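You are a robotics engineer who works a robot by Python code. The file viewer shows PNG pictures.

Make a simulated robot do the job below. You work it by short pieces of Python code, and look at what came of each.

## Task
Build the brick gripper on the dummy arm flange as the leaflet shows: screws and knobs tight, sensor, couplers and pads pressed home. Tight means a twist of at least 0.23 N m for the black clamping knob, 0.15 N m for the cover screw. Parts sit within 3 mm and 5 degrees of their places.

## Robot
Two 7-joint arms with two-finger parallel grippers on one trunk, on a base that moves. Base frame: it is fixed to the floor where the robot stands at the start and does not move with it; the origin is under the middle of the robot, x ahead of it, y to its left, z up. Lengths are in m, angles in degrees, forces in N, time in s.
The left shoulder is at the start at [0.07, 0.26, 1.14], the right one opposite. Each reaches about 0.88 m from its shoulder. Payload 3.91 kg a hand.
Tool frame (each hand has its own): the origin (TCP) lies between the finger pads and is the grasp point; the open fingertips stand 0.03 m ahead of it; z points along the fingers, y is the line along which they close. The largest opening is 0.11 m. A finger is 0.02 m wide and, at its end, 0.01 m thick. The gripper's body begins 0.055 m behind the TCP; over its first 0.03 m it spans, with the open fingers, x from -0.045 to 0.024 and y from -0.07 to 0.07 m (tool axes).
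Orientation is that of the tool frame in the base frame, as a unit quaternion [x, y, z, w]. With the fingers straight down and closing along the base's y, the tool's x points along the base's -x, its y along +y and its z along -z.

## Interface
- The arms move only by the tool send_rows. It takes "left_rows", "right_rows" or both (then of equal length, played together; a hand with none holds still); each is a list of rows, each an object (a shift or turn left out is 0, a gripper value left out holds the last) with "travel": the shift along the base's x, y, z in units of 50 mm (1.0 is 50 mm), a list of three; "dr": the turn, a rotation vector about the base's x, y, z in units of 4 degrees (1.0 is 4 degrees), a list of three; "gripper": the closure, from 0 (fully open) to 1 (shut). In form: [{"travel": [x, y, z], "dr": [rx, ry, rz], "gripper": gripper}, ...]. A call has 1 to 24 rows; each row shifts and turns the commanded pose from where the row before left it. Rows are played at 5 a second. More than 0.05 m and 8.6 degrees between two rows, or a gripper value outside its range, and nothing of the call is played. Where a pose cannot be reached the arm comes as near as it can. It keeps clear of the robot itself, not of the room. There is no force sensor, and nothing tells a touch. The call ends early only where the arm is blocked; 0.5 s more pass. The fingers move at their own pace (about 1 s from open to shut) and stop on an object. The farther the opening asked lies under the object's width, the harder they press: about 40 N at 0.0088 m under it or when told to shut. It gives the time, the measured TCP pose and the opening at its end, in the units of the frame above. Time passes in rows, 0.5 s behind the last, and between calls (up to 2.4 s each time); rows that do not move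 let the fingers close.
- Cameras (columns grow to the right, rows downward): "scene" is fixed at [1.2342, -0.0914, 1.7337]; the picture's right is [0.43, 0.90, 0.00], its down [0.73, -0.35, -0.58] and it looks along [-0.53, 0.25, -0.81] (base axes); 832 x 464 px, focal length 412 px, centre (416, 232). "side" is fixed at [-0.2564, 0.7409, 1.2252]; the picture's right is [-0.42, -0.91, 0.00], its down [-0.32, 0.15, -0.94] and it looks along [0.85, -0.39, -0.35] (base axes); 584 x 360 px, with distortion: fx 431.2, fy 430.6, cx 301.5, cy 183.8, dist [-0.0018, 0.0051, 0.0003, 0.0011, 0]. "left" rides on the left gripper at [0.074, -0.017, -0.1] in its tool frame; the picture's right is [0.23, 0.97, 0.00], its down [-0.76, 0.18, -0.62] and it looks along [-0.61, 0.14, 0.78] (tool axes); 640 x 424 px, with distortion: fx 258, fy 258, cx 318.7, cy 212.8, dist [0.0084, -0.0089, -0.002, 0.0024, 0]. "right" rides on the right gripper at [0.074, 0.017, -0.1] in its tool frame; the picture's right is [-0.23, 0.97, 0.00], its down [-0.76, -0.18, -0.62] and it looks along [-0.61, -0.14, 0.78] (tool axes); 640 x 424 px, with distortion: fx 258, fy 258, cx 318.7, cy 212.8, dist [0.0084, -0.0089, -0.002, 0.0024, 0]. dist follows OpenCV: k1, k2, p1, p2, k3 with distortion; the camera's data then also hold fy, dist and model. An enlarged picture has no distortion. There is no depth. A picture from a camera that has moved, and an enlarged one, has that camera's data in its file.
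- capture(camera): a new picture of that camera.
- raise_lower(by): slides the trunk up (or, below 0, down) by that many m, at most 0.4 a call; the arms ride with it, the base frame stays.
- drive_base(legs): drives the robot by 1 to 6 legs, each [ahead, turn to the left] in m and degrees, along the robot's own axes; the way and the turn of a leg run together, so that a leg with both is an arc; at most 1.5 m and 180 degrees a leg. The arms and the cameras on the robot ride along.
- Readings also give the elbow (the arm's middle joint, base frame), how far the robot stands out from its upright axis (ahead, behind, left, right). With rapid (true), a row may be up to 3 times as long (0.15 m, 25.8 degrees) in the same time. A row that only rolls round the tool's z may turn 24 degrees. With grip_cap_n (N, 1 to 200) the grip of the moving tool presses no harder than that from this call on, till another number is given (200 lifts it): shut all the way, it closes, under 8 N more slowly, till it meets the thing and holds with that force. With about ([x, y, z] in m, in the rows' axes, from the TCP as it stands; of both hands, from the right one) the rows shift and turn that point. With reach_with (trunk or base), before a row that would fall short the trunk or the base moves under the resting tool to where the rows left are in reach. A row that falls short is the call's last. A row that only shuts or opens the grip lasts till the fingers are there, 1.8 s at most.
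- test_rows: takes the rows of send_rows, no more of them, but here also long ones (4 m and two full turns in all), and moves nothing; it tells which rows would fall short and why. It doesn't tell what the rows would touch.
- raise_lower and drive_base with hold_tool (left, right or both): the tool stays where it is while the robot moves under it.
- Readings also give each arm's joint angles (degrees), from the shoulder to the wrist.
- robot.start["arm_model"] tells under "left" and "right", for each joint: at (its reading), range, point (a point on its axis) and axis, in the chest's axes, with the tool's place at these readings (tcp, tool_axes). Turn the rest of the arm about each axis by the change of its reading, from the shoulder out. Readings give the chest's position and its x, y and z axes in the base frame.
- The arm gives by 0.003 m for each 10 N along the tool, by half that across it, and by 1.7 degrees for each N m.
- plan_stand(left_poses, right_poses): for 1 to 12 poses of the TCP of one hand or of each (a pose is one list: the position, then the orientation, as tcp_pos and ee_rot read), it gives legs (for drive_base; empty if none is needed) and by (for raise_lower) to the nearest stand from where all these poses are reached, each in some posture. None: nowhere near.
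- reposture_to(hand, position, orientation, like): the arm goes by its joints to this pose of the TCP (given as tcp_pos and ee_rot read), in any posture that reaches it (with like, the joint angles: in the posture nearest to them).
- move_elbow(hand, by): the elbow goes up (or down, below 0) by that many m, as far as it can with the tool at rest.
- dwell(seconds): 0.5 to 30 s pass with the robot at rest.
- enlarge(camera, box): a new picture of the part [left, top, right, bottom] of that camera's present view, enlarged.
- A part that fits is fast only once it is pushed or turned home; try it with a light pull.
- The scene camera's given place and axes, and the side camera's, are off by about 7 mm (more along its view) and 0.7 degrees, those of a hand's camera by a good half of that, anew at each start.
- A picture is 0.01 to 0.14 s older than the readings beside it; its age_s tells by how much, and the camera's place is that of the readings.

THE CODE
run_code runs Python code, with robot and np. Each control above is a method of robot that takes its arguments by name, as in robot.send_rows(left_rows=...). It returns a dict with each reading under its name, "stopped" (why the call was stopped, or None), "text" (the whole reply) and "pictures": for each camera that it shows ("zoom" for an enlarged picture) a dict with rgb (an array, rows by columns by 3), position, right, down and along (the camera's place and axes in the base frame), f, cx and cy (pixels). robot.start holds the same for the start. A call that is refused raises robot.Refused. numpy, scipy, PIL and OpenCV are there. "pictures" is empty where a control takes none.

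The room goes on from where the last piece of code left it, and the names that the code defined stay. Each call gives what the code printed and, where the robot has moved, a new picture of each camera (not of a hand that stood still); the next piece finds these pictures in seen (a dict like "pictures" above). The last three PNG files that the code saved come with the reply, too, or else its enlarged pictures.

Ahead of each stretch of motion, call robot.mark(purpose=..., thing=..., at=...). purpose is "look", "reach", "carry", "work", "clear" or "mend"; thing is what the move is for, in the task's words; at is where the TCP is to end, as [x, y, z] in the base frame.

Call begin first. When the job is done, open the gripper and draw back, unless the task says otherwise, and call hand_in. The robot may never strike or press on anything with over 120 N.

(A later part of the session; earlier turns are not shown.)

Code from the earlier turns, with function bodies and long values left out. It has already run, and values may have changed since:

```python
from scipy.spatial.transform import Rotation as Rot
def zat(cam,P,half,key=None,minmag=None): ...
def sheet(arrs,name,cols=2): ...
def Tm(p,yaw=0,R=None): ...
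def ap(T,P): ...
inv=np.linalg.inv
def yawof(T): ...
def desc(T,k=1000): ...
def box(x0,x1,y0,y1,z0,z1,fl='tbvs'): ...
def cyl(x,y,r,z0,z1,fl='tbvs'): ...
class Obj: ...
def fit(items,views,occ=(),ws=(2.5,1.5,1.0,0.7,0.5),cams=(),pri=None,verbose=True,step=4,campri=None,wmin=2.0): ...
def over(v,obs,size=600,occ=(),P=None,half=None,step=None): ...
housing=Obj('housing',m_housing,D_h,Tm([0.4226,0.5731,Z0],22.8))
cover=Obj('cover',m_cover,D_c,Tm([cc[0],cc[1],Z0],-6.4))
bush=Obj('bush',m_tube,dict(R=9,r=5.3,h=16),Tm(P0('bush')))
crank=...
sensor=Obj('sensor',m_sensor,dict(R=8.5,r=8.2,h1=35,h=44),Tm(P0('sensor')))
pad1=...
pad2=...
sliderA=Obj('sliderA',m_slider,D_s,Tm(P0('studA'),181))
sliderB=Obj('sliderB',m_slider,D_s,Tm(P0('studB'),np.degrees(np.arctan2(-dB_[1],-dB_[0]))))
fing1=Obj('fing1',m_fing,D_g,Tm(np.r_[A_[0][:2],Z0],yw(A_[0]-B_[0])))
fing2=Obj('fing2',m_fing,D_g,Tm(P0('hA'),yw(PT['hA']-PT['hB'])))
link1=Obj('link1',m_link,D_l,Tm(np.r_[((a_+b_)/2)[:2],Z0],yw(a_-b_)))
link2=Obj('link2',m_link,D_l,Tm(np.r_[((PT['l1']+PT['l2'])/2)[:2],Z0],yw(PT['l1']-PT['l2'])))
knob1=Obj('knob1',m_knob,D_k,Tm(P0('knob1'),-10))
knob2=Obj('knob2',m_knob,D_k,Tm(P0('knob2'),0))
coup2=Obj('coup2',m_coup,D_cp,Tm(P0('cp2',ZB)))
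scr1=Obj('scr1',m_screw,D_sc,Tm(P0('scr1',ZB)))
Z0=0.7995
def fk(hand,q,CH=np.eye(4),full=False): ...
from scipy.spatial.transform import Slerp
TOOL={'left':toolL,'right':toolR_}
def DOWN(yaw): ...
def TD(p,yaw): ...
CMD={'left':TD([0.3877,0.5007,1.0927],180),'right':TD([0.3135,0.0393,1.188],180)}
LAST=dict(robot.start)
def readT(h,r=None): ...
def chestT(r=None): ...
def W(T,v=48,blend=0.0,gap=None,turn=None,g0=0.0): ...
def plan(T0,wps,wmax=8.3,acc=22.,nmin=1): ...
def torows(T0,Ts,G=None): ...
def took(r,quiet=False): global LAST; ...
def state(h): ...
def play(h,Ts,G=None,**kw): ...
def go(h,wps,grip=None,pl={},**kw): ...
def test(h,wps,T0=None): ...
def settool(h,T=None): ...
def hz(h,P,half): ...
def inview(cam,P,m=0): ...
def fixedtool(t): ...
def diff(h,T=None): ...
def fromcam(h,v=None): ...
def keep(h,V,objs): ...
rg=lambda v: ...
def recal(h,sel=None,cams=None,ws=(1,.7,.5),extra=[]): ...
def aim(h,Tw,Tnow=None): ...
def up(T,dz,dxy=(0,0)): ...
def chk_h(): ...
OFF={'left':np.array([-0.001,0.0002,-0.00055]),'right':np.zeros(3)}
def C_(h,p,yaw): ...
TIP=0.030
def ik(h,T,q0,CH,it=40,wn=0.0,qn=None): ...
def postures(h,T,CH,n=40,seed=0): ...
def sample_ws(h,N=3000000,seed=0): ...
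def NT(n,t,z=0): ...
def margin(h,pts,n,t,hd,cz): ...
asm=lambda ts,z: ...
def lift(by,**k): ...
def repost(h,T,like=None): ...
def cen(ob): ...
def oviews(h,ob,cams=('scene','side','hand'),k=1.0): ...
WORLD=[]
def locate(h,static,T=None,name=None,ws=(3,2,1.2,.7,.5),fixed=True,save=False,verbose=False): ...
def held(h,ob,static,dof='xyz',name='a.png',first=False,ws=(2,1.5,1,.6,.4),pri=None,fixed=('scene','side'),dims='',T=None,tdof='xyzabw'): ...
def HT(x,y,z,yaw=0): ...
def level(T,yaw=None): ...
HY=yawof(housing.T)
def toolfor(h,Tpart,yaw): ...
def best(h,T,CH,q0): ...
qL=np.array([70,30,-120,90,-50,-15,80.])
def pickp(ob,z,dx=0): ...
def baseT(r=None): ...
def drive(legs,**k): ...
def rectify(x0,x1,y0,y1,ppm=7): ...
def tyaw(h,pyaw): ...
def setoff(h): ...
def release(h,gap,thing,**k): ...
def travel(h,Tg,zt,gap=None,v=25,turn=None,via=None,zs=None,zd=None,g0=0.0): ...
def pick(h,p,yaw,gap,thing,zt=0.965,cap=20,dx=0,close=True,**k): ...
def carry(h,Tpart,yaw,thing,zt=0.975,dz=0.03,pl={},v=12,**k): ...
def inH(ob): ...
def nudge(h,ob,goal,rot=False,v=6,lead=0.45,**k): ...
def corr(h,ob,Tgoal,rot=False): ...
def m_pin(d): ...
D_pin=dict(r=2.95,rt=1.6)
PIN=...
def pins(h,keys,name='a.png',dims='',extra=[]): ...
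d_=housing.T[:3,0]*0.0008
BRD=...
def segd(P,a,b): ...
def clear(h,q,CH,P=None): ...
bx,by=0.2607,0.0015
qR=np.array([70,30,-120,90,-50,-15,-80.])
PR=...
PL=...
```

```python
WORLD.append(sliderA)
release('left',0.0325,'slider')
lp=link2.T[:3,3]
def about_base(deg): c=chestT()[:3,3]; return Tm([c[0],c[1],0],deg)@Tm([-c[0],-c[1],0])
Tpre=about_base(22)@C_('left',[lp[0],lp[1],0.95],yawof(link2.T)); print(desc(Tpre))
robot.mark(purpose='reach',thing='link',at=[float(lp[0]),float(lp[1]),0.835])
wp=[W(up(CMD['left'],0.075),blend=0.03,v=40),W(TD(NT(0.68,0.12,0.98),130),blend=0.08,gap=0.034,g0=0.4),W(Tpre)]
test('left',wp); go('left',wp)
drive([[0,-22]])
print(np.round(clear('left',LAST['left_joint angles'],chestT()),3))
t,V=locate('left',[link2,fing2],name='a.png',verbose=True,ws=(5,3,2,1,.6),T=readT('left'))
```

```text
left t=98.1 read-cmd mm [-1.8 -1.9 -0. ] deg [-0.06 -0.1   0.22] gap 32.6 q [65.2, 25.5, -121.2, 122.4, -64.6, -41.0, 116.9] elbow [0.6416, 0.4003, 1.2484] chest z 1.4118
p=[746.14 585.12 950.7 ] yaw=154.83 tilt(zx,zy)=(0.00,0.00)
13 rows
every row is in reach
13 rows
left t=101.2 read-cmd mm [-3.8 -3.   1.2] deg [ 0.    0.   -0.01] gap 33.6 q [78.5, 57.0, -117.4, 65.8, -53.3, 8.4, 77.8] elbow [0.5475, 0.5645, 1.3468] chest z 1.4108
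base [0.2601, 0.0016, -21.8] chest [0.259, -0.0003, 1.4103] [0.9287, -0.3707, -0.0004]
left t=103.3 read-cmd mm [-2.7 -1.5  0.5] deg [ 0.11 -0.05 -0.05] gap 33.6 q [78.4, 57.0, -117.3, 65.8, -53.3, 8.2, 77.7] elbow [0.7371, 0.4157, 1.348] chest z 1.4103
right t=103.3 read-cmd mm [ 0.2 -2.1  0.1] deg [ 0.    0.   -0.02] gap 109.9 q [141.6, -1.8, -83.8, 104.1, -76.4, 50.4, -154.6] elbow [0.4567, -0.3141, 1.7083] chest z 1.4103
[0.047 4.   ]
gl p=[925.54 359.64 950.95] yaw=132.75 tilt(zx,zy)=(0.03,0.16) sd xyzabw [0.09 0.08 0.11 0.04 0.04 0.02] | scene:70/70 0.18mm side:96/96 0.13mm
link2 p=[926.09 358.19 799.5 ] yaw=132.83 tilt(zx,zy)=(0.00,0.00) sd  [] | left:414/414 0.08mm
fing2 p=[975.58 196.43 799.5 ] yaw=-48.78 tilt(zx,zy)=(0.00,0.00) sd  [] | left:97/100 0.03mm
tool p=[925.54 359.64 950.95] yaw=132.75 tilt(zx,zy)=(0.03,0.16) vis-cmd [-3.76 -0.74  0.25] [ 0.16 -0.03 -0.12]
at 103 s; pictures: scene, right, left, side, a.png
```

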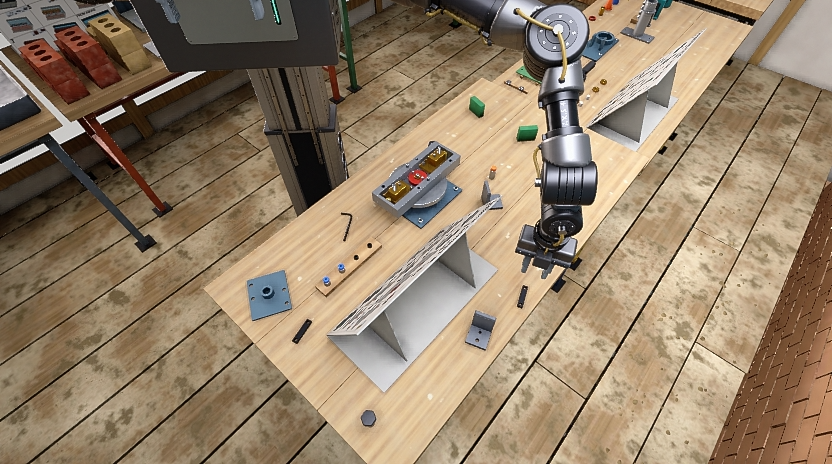

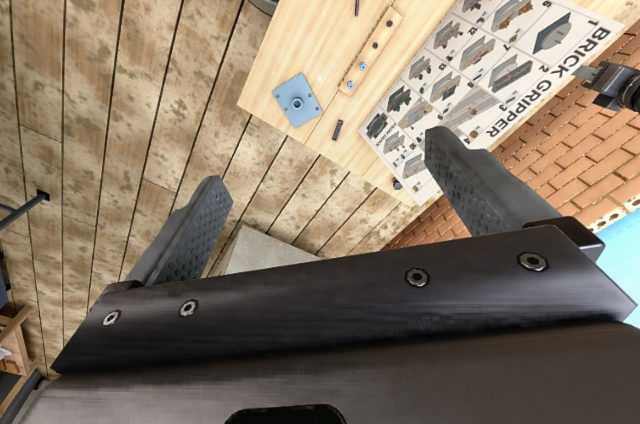

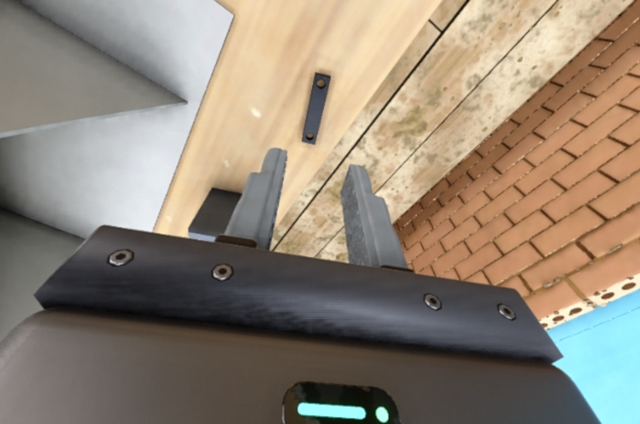

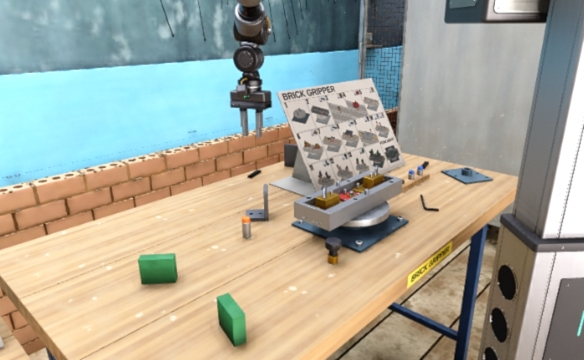

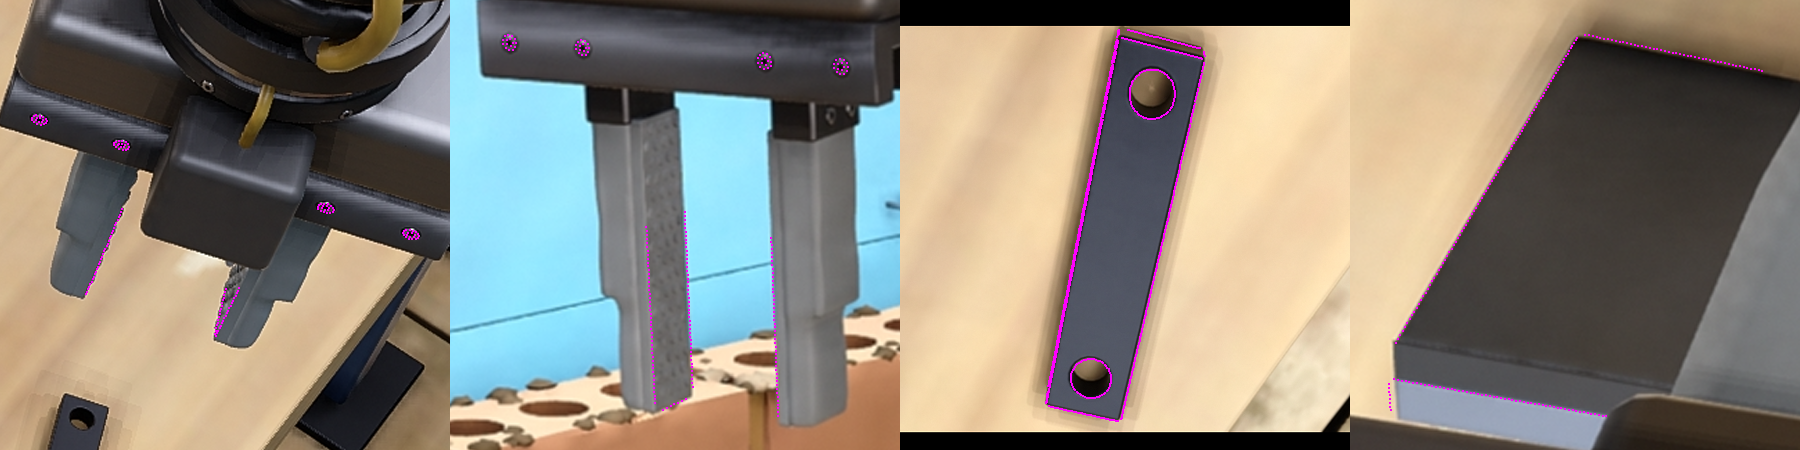

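```python
setoff('left')
Tg=C_('left',[lp[0],lp[1],Z0+0.0062+TIP],yawof(link2.T)+0.1)
go('left',[W(up(Tg,0.02),blend=0.008,v=40),W(Tg,v=10)])
print(np.round(clear('left',LAST['left_joint angles'],chestT()),3))
t,V=locate('left',[link2],name='a.png',verbose=True); print(desc(inv(t.T)@link2.T))
```

```text
7 rows
left t=105.1 read-cmd mm [-2.5 -0.8 -0.8] deg [ 0.11 -0.05 -0.11] gap 33.6 q [60.9, 43.9, -116.4, 40.5, -41.6, 17.2, 74.3] elbow [0.7427, 0.3472, 1.2564] chest z 1.4101
[0.054 1.   ]
gl p=[925.18 358.73 835.26] yaw=132.92 tilt(zx,zy)=(-0.30,0.38) sd xyzabw [0.07 0.05 0.19 0.11 0.11 0.07] | scene:51/51 0.15mm side:91/91 0.28mm
link2 p=[926.09 358.19 799.5 ] yaw=132.83 tilt(zx,zy)=(0.00,0.00) sd  [] | left:378/378 0.05mm
tool p=[925.18 358.73 835.26] yaw=132.92 tilt(zx,zy)=(-0.30,0.38) vis-cmd [-4.66 -0.2  -0.19] [ 0.38  0.3  -0.  ]
p=[-1.31  0.27 35.75] yaw=0.10 tilt(zx,zy)=(0.48,0.04)
at 105 s; pictures: scene, left, side, a.png
```

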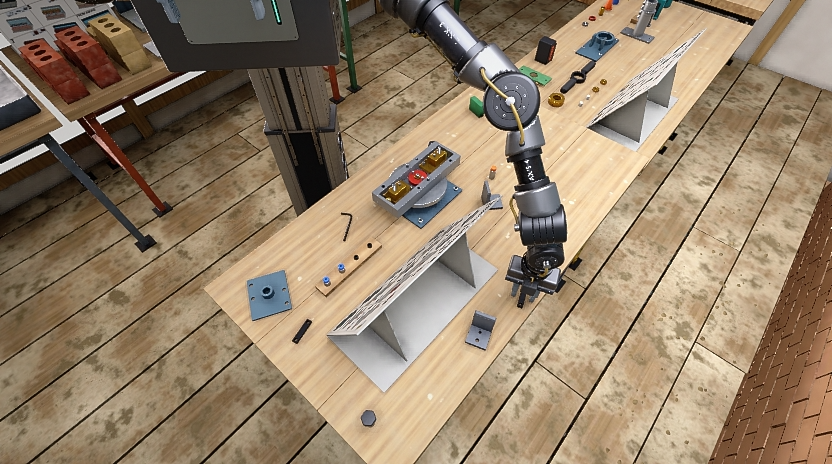

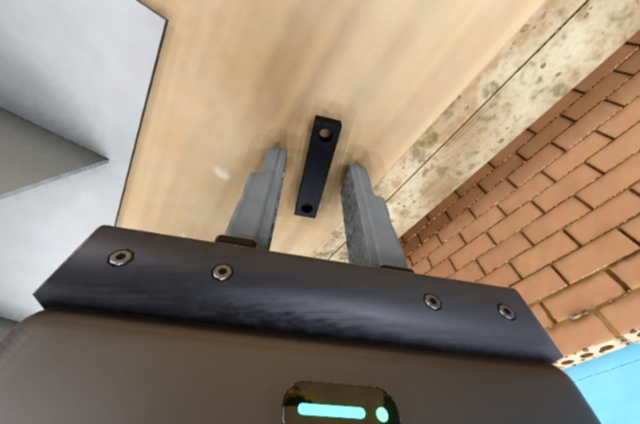

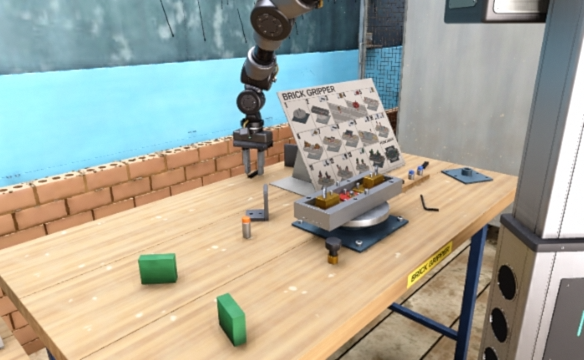

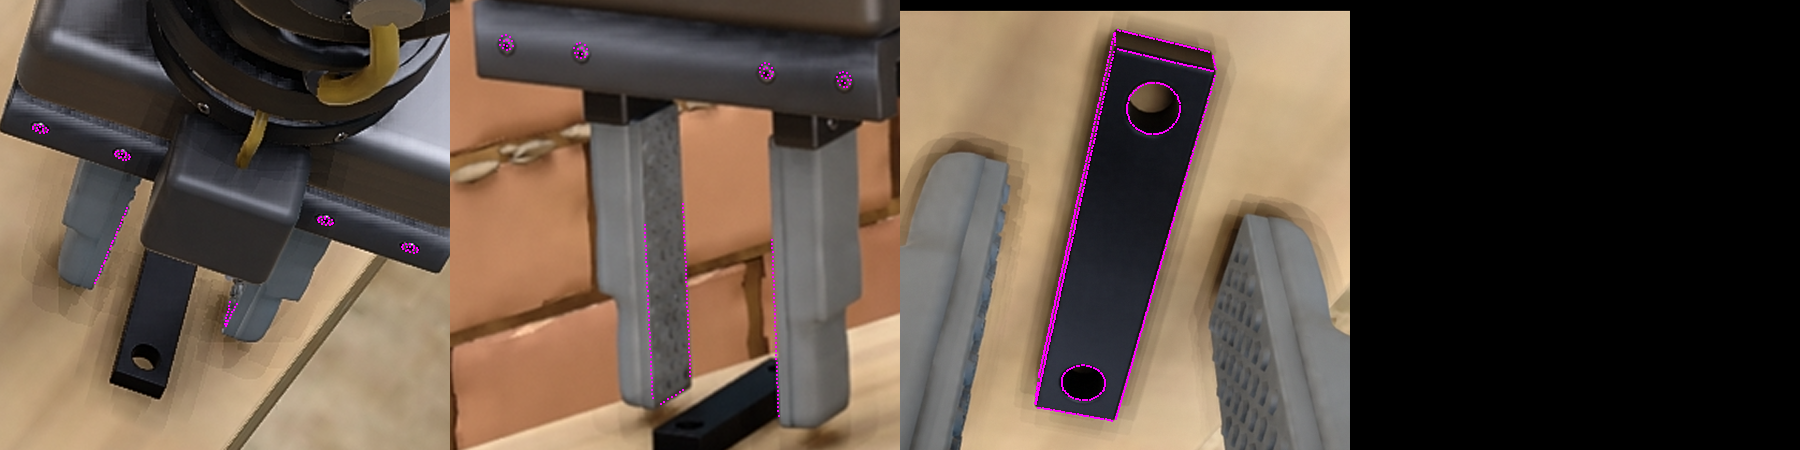

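```python
go('left',[W(up(CMD['left'],-0.0006,(0.0008,-0.0006)),v=2)],grip=0.0,grip_cap_n=12)
V=held('left',link2,[],'xyw',first=True,name=None)
robot.mark(purpose='carry',thing='link',at=[float(x) for x in HT(-24,-18.5,66)[:3,3]])
go('left',[W(up(CMD['left'],0.115),v=30)],pl=dict(acc=12))
V=held('left',link2,[],'xyzabw')
```

```text
2 rows
left t=107.0 read-cmd mm [-3.2 -1.1  0.1] deg [ 0.15  0.06 -0.11] gap 13.6 q [60.8, 43.4, -116.5, 39.6, -41.7, 17.7, 74.2] elbow [0.7416, 0.3455, 1.2557] chest z 1.4101
tool p=[927.16 357.92 834.79] yaw=132.98 tilt(zx,zy)=(0.17,-0.06) vis-cmd [-3.48 -0.4  -0.06] [-0.06 -0.17  0.05]
gl p=[927.02 358.05 834.58] yaw=133.00 tilt(zx,zy)=(0.06,0.08) sd xyzabw [0.17 0.13 0.17 0.14 0.14 0.18] | scene:43/44 0.18mm side:89/89 0.13mm
link2 p=[926.85 358.44 799.5 ] yaw=132.92 tilt(zx,zy)=(0.00,0.00) sd xyw [0.21 0.17 0.2 ] | scene:68/68 0.47mm side:42/44 0.41mm left:247/251 0.03mm
 vis-cmd [-3.62 -0.28 -0.27] [ 0.08 -0.06  0.07]
 in hand p=[ 0.39  0.07 35.08] yaw=0.08 tilt(zx,zy)=(0.01,0.10)
 in housing p=[ 86.21 423.93 -49.66] yaw=-159.88 tilt(zx,zy)=(0.02,-0.08)
7 rows
left t=108.7 read-cmd mm [-3.5 -1.1  0.8] deg [ 0.15  0.06 -0.06] gap 13.6 q [78.2, 56.6, -116.9, 65.4, -53.5, 8.2, 77.8] elbow [0.7397, 0.4096, 1.3502] chest z 1.4099
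tool p=[926.64 358.17 949.97] yaw=132.76 tilt(zx,zy)=(0.10,0.27) vis-cmd [-4.01 -0.16  0.12] [ 0.27 -0.1  -0.17]
gl p=[926.61 358.2  949.85] yaw=132.80 tilt(zx,zy)=(-0.02,0.31) sd xyzabw [0.13 0.1  0.21 0.13 0.14 0.18] | scene:60/63 0.30mm side:93/94 0.16mm
link2 p=[926.45 358.71 914.81] yaw=132.68 tilt(zx,zy)=(-0.57,-0.25) sd xyzabw [0.16 0.15 0.15 0.4  0.39 0.19] | scene:81/82 0.13mm side:52/55 0.27mm left:249/251 0.04mm
 vis-cmd [-4.03 -0.12 -0.  ] [ 0.31  0.02 -0.13]
 in hand p=[ 0.33  0.11 35.04] yaw=0.12 tilt(zx,zy)=(0.44,-0.39)
 in housing p=[ 85.84 423.5   65.66] yaw=-160.12 tilt(zx,zy)=(0.03,-0.71)
at 109 s; pictures: scene, left, side, a.png
```

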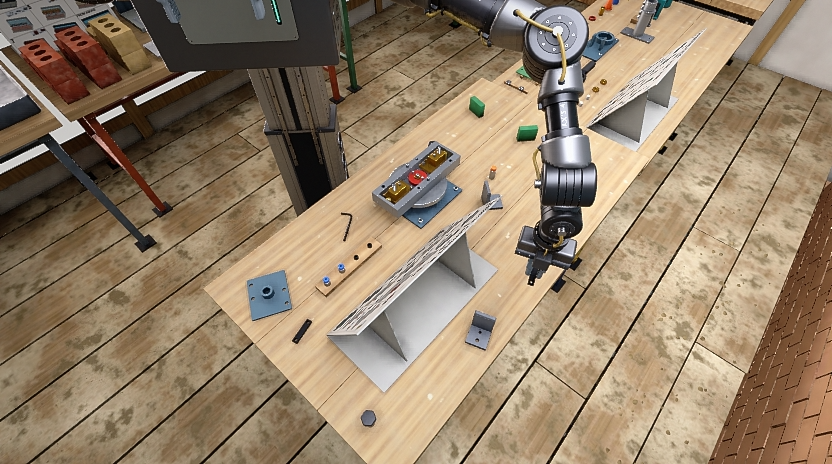

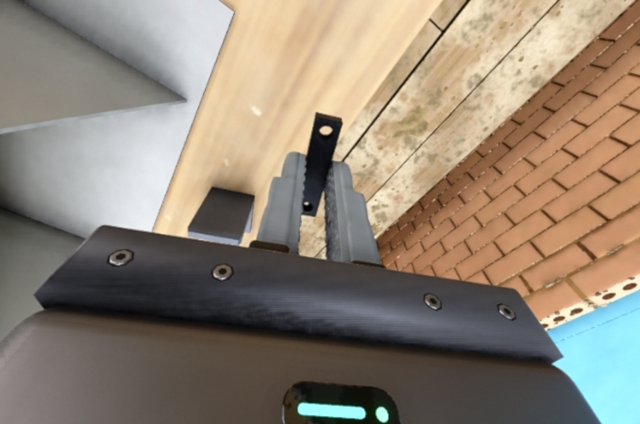

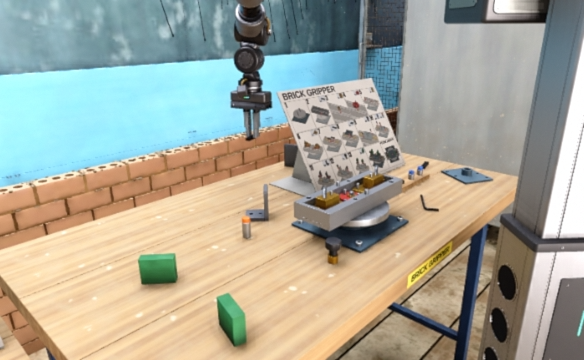

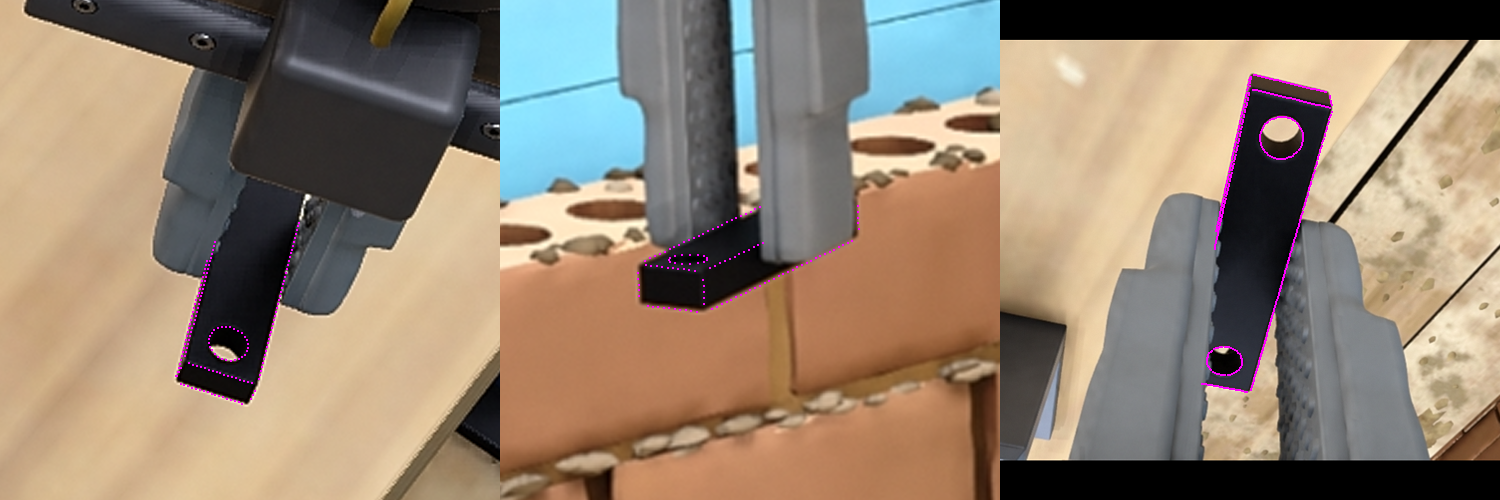

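```python
drive([[0,26]])
pins(None,['cF','sF','cN','sN'],name='b.png')
OFF['left']=np.array([-0.0035,-0.001,-0.0004])
mid=(inH(PIN['cN'])+inH(PIN['sN']))/2; print(mid)
Tt=toolfor('left',HT(mid[0],mid[1],38),tyaw('left',HY+180))
robot.mark(purpose='carry',thing='link',at=[float(x) for x in up(Tt,-0.007)[:3,3]])
wp=[W(up(Tt,0.045),blend=0.03,v=40),W(Tt,v=10)]
test('left',wp); go('left',wp,pl=dict(acc=14))
V=held('left',link2,[housing,sliderB],'xyzabw')
```

```text
base [0.2585, -0.0006, 4.3] chest [0.2596, -0.0011, 1.4108] [0.9974, 0.0721, -0.0007]
left t=110.6 read-cmd mm [-3.3 -2.5  1.1] deg [ 0.11 -0.02 -0.13] gap 13.6 q [78.1, 56.5, -116.8, 65.2, -53.6, 8.3, 77.7] elbow [0.5138, 0.5798, 1.35] chest z 1.4108
right t=110.6 read-cmd mm [ 0.5 -1.7  0.8] deg [0.22 0.12 0.01] gap 109.9 q [141.6, -1.8, -83.8, 104.1, -76.4, 50.4, -154.6] elbow [0.5728, -0.194, 1.7081] chest z 1.4108
cF p=[519.3  281.34 881.32] yaw=0.00 tilt(zx,zy)=(0.00,0.00) sd xyz [0.45 0.3  0.31] | scene:18/18 0.12mm side:26/28 0.16mm
sF p=[538.19 236.41 881.53] yaw=0.00 tilt(zx,zy)=(0.00,0.00) sd xyz [0.37 0.25 0.31] | scene:18/18 0.15mm side:25/28 0.06mm
cN p=[484.72 267.23 881.6 ] yaw=0.00 tilt(zx,zy)=(0.00,0.00) sd xyz [0.46 0.31 0.29] | scene:18/18 0.23mm side:12/13 0.19mm
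sN p=[466.41 310.64 881.12] yaw=0.00 tilt(zx,zy)=(0.00,0.00) sd xyz [0.4  0.32 0.25] | scene:17/17 0.18mm side:12/13 0.15mm
cF [-0.65 18.23 31.6 ]
sF [48.09 18.24 31.79]
cN [ -1.05 -19.11  31.83]
sN [-48.16 -19.16  31.36]
[-24.605  -19.1347  31.5923]
16 rows
every row is in reach
17 rows
left t=114.4 read-cmd mm [-2.9 -1.  -0.8] deg [ 0.06  0.1  -0.24] gap 13.6 q [64.1, 40.1, -122.8, 132.4, -63.0, -47.3, 105.1] elbow [0.5611, 0.5043, 1.2572] chest z 1.4095
tool p=[474.22 289.06 922.72] yaw=112.66 tilt(zx,zy)=(0.21,0.02) vis-cmd [-4.89 -0.53 -0.49] [ 0.02 -0.21 -0.26]
gl p=[474.22 289.05 922.73] yaw=112.67 tilt(zx,zy)=(0.22,0.00) sd xyzabw [0.07 0.05 0.08 0.06 0.07 0.04] | scene:53/53 0.23mm side:125/126 0.18mm
link2 p=[474.02 289.67 888.25] yaw=112.59 tilt(zx,zy)=(0.18,0.10) sd xyzabw [0.09 0.09 0.11 0.28 0.53 0.11] | scene:60/60 0.26mm side:72/77 0.26mm left:243/251 0.06mm
housing p=[502.7  273.64 849.75] yaw=-67.20 tilt(zx,zy)=(0.07,0.05) sd  [] | left:357/364 0.13mm left:295/306 0.10mm left:66/66 0.03mm
sliderB p=[464.82 361.42 857.46] yaw=113.34 tilt(zx,zy)=(0.53,-0.14) sd  [] | left:310/321 0.23mm
 vis-cmd [-4.88 -0.54 -0.48] [ 0.   -0.22 -0.25]
 in hand p=[ 0.7  -0.08 34.48] yaw=0.08 tilt(zx,zy)=(-0.06,0.41)
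 in housing p=[-25.88 -20.29  38.48] yaw=179.78 tilt(zx,zy)=(-0.00,0.12)
at 114 s; pictures: scene, right, left, side, b.png, a.png
```

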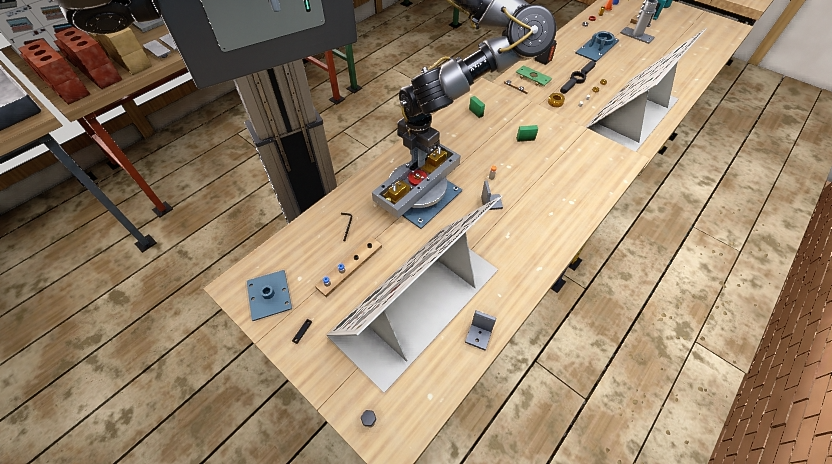

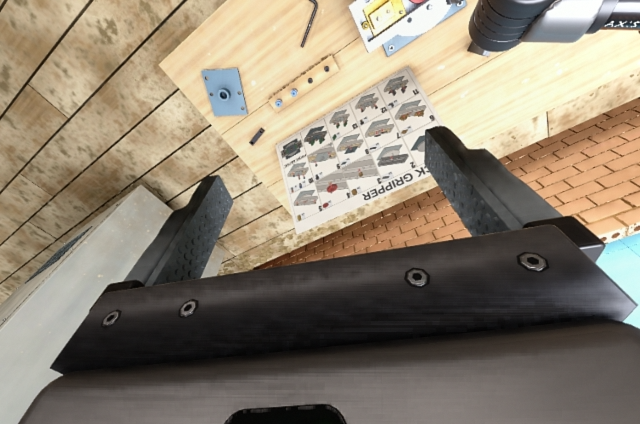

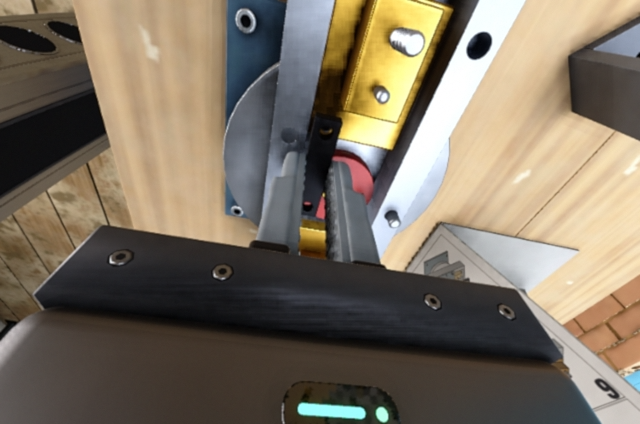

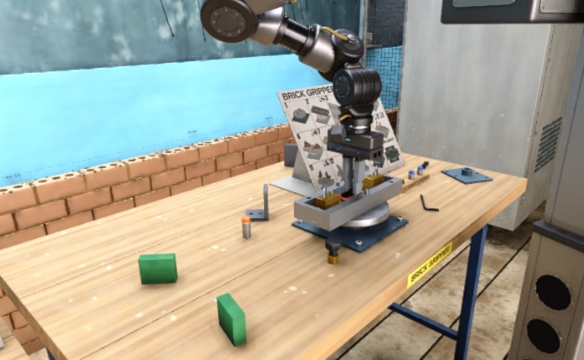

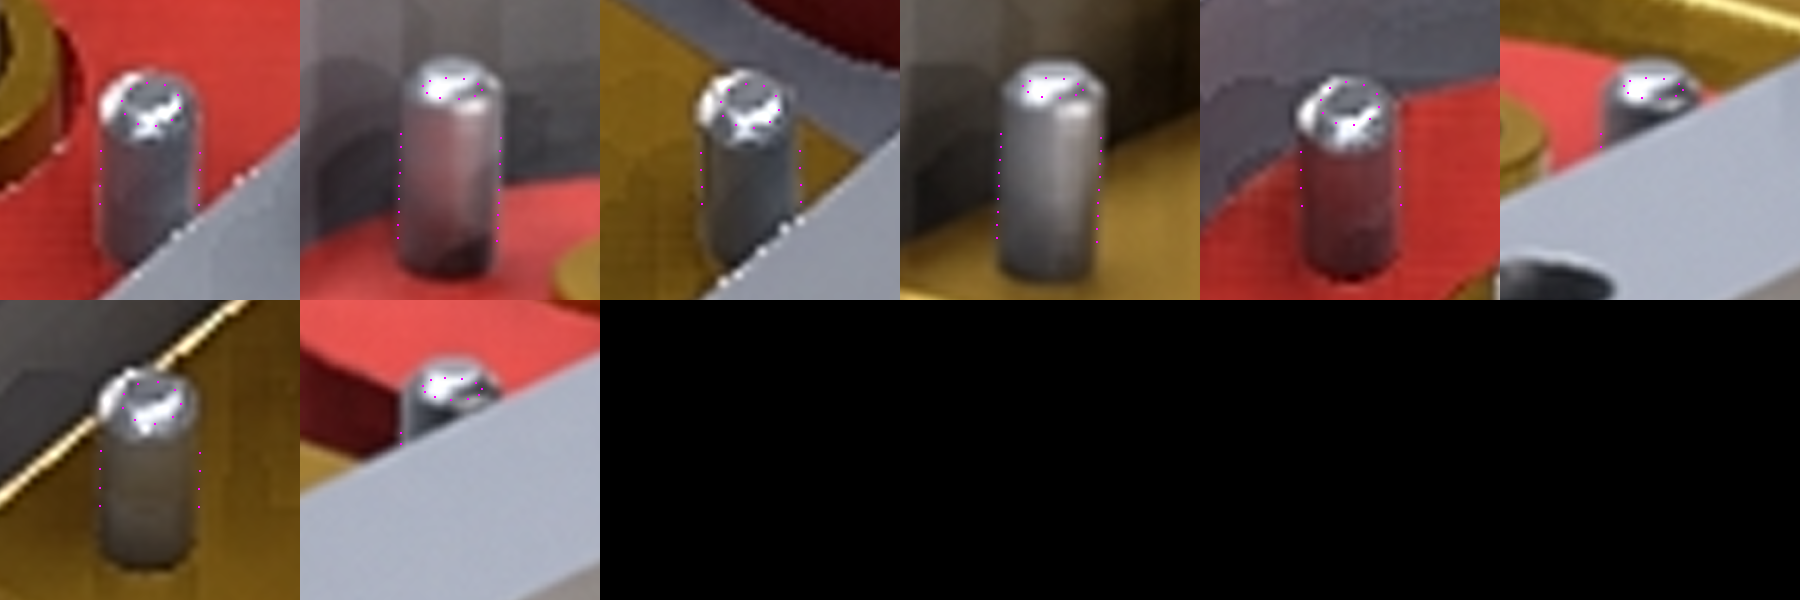

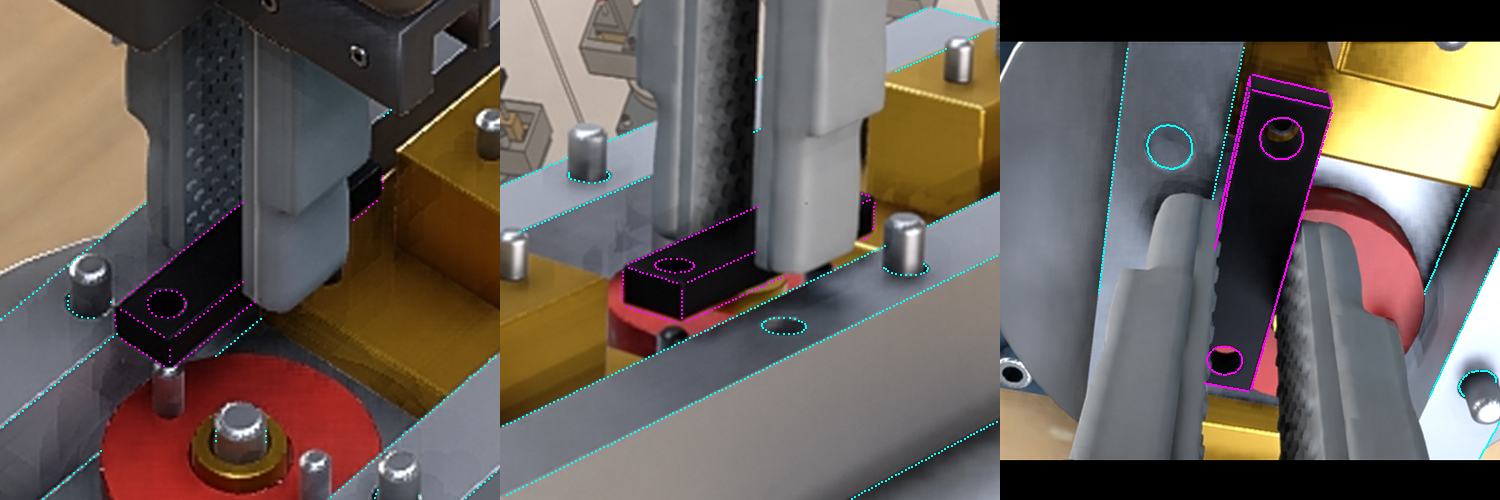

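```python
nudge('left',link2,HT(-24.55,-19.0,33.3,180.2),rot='yaw',lead=0.6,v=3)
V=held('left',link2,[housing,sliderB],'xyzabw')
```

```text
3 rows
left t=115.2 read-cmd mm [-2.6 -2.8  0.7] deg [-0.16 -0.03 -0.18] gap 13.6 q [63.5, 40.0, -122.5, 131.3, -62.2, -47.3, 104.4] elbow [0.5628, 0.5063, 1.2563] chest z 1.4095
tool p=[475.9  287.57 918.05] yaw=113.15 tilt(zx,zy)=(0.14,-0.13) vis-cmd [-4.91 -1.3   0.02] [-0.13 -0.14 -0.19]
gl p=[475.95 287.5  918.09] yaw=113.17 tilt(zx,zy)=(0.13,-0.12) sd xyzabw [0.05 0.04 0.07 0.06 0.06 0.04] | scene:53/53 0.24mm side:123/126 0.16mm
link2 p=[475.78 288.   883.44] yaw=113.13 tilt(zx,zy)=(-0.16,0.17) sd xyzabw [0.09 0.09 0.11 0.29 0.56 0.12] | scene:61/61 0.23mm side:58/63 0.18mm left:243/250 0.05mm
housing p=[502.7  273.64 849.75] yaw=-67.20 tilt(zx,zy)=(0.07,0.05) sd  [] | left:361/368 0.12mm left:299/314 0.09mm left:61/62 0.01mm
sliderB p=[464.82 361.42 857.46] yaw=113.34 tilt(zx,zy)=(0.53,-0.14) sd  [] | left:298/309 0.21mm
 vis-cmd [-4.86 -1.37  0.05] [-0.12 -0.13 -0.16]
 in hand p=[ 0.62  0.   34.65] yaw=0.04 tilt(zx,zy)=(0.05,-0.01)
 in housing p=[-23.66 -19.3   33.66] yaw=-179.67 tilt(zx,zy)=(-0.20,-0.17)
at 115 s; pictures: scene, left, side, a.png
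```

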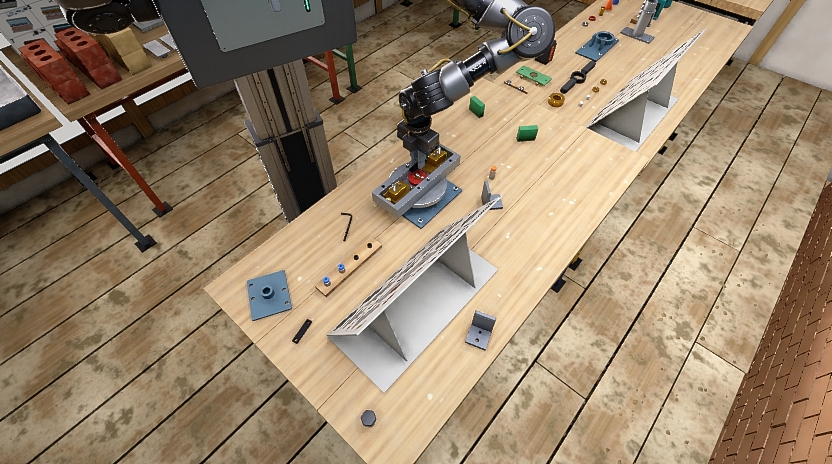

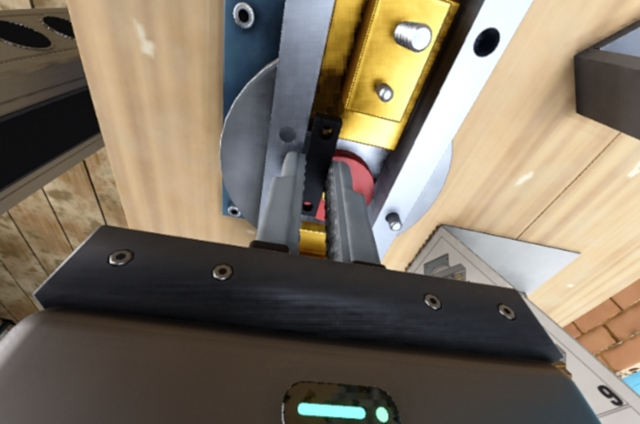

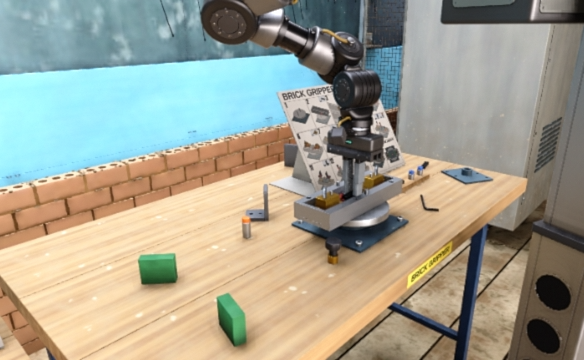

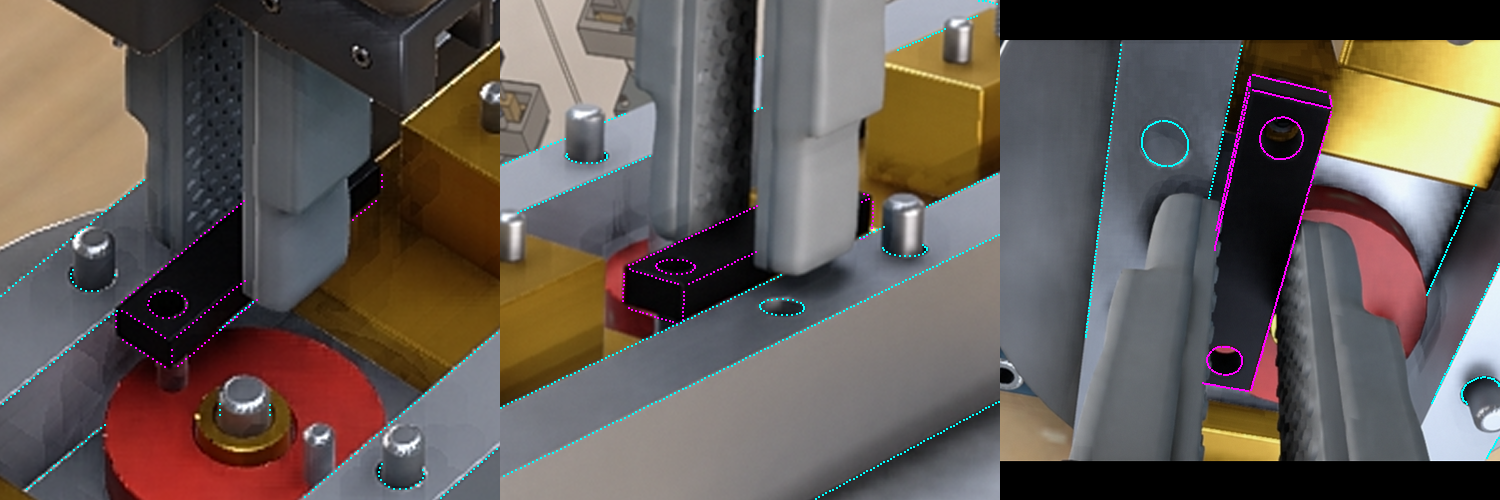

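```python
def soft(h,ob,x,y,z,yaw=None,k=0.6,n=3,**kw):
    e=inH(ob); rel=inv(housing.T)@ob.T; dw=0 if yaw is None else ((yaw-yawof(rel)+180)%360-180)*k
    G=HT(e[0]+k*(x-e[0]),e[1]+k*(y-e[1]),z,yawof(rel)+dw); setoff(h); Tc=corr(h,ob,G,'yaw'); c=CMD[h]; Ts=[]
    for i in range(1,n+1):
        u=min(1,i/(n-1)) if n>2 else i/n; T=Tm(c[:3,3]+(Tc[:3,3]-c[:3,3])*[u,u,i/n],R=Slerp([0,1],Rot.from_matrix([c[:3,:3],Tc[:3,:3]]))(u).as_matrix()); Ts.append(T)
    play(h,Ts,**kw)
soft('left',link2,-24.55,-19.0,31.0)
V=held('left',link2,[housing,sliderB],'xyzabw'); print('tip over wall',(inv(housing.T)@TOOL['left'].T)[2,3]*1000-29.8-36)
```

```text
left t=116.0 read-cmd mm [-2.  -2.2  0.2] deg [-0.   -0.   -0.18] gap 13.6 q [63.1, 40.3, -122.3, 130.8, -61.8, -47.2, 103.5] elbow [0.5586, 0.5058, 1.2549] chest z 1.4095
tool p=[476.42 288.19 915.77] yaw=113.18 tilt(zx,zy)=(0.16,-0.07) vis-cmd [-4.34 -1.24  0.4 ] [-0.07 -0.16 -0.16]
gl p=[476.5  288.14 915.87] yaw=113.20 tilt(zx,zy)=(0.10,-0.10) sd xyzabw [0.05 0.04 0.07 0.06 0.07 0.04] | scene:53/53 0.22mm side:124/126 0.15mm
link2 p=[476.24 288.7  881.37] yaw=113.19 tilt(zx,zy)=(0.14,0.10) sd xyzabw [0.08 0.09 0.11 0.28 0.49 0.11] | scene:60/61 0.25mm side:58/60 0.23mm left:245/250 0.05mm
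housing p=[502.7  273.64 849.75] yaw=-67.20 tilt(zx,zy)=(0.07,0.05) sd  [] | left:358/367 0.11mm left:302/318 0.09mm left:62/62 0.03mm
sliderB p=[464.82 361.42 857.46] yaw=113.34 tilt(zx,zy)=(0.53,-0.14) sd  [] | left:306/318 0.21mm
 vis-cmd [-4.27 -1.29  0.5 ] [-0.1  -0.1  -0.13]
 in hand p=[ 0.7  -0.05 34.5 ] yaw=0.01 tilt(zx,zy)=(-0.09,0.22)
 in housing p=[-24.13 -18.61  31.6 ] yaw=-179.61 tilt(zx,zy)=(-0.03,0.08)
tip over wall 0.2994074457802469
at 116 s; pictures: scene, side, a.png
```

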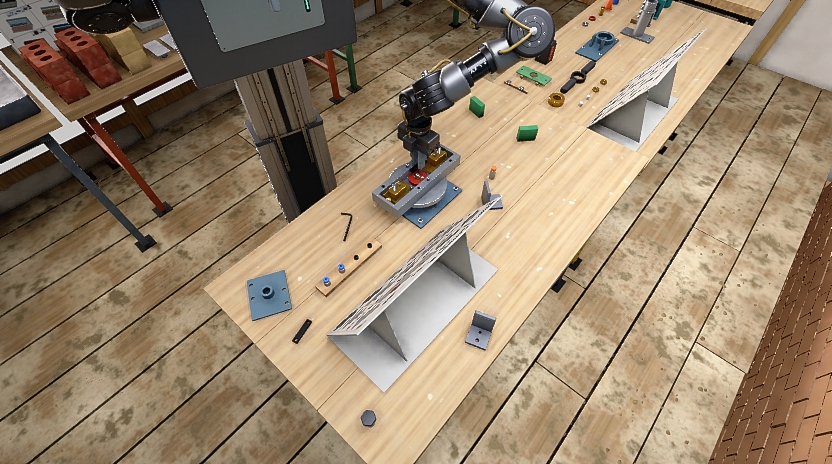

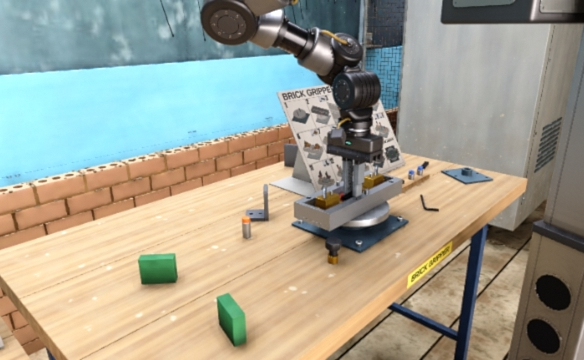

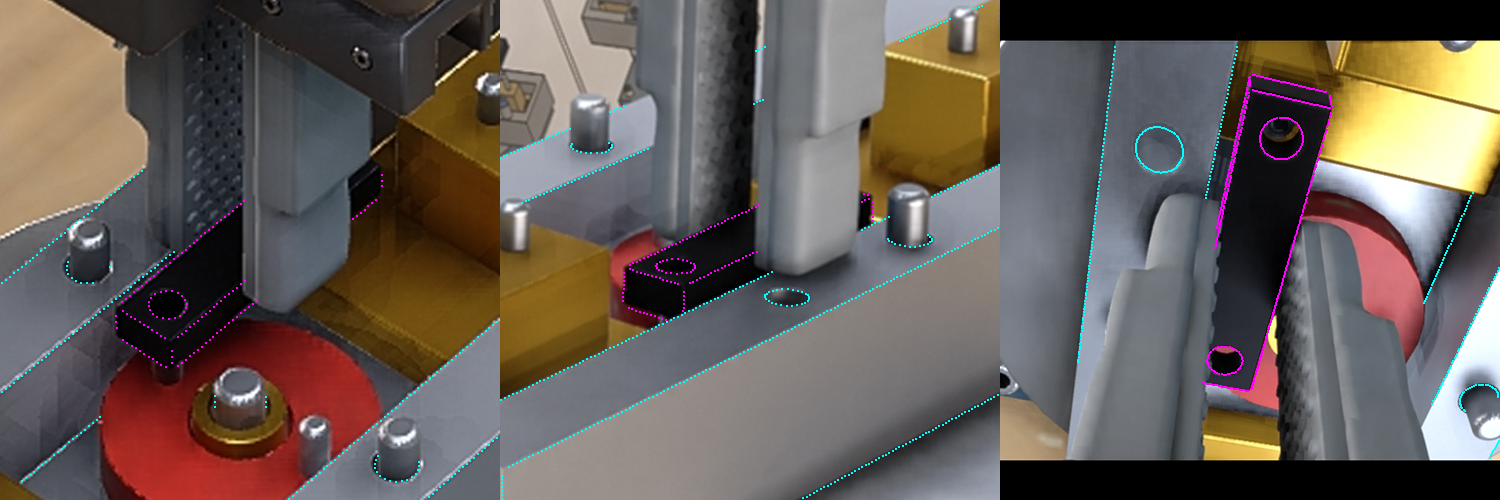

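```python
d_=housing.T[:3,:3]@np.array([-0.0002,-0.00015,0])
robot.mark(purpose='clear',thing='link',at=[float(x) for x in up(CMD['left'],0.05)[:3,3]])
T1=up(CMD['left'],-0.0002,d_[:2]); play('left',[T1,T1,T1],[None,None,0.021])
t,V=locate('left',[housing,sliderB])
link2.T=HT(-24.4,-18.9,20,180.2); link2.pri=[1,1,3,2,2,1]; V={'link2':oviews('left',link2)}
fit([(link2,'xyzabw','')],V,[t]+WORLD,ws=(1.5,1,.6)); print(desc(inv(housing.T)@link2.T))
sheet([over(v,[link2],600,occ=[t]+WORLD,P=cen(link2)[0],half=0.045) for v in V['link2']],'a.png',3)
```

```text
left t=116.8 read-cmd mm [-1.3 -2.5  0.4] deg [-0.16 -0.03 -0.18] gap 21.3 q [63.1, 40.4, -122.2, 130.7, -61.6, -47.1, 103.1] elbow [0.5573, 0.5113, 1.2582] chest z 1.4082
tool p=[476.8  288.06 915.78] yaw=113.15 tilt(zx,zy)=(0.23,-0.13) vis-cmd [-3.75 -1.49  0.62] [-0.13 -0.23 -0.19]
link2 p=[475.85 288.74 869.58] yaw=112.43 tilt(zx,zy)=(0.00,1.01) sd xyzabw [0.07 0.08 0.14 0.27 0.39 0.08] | scene:63/64 0.28mm side:24/24 0.08mm left:331/331 0.02mm
p=[-24.32 -18.93  19.81] yaw=179.62 tilt(zx,zy)=(-0.92,0.31)
at 117 s; pictures: scene, left, side, a.png
```

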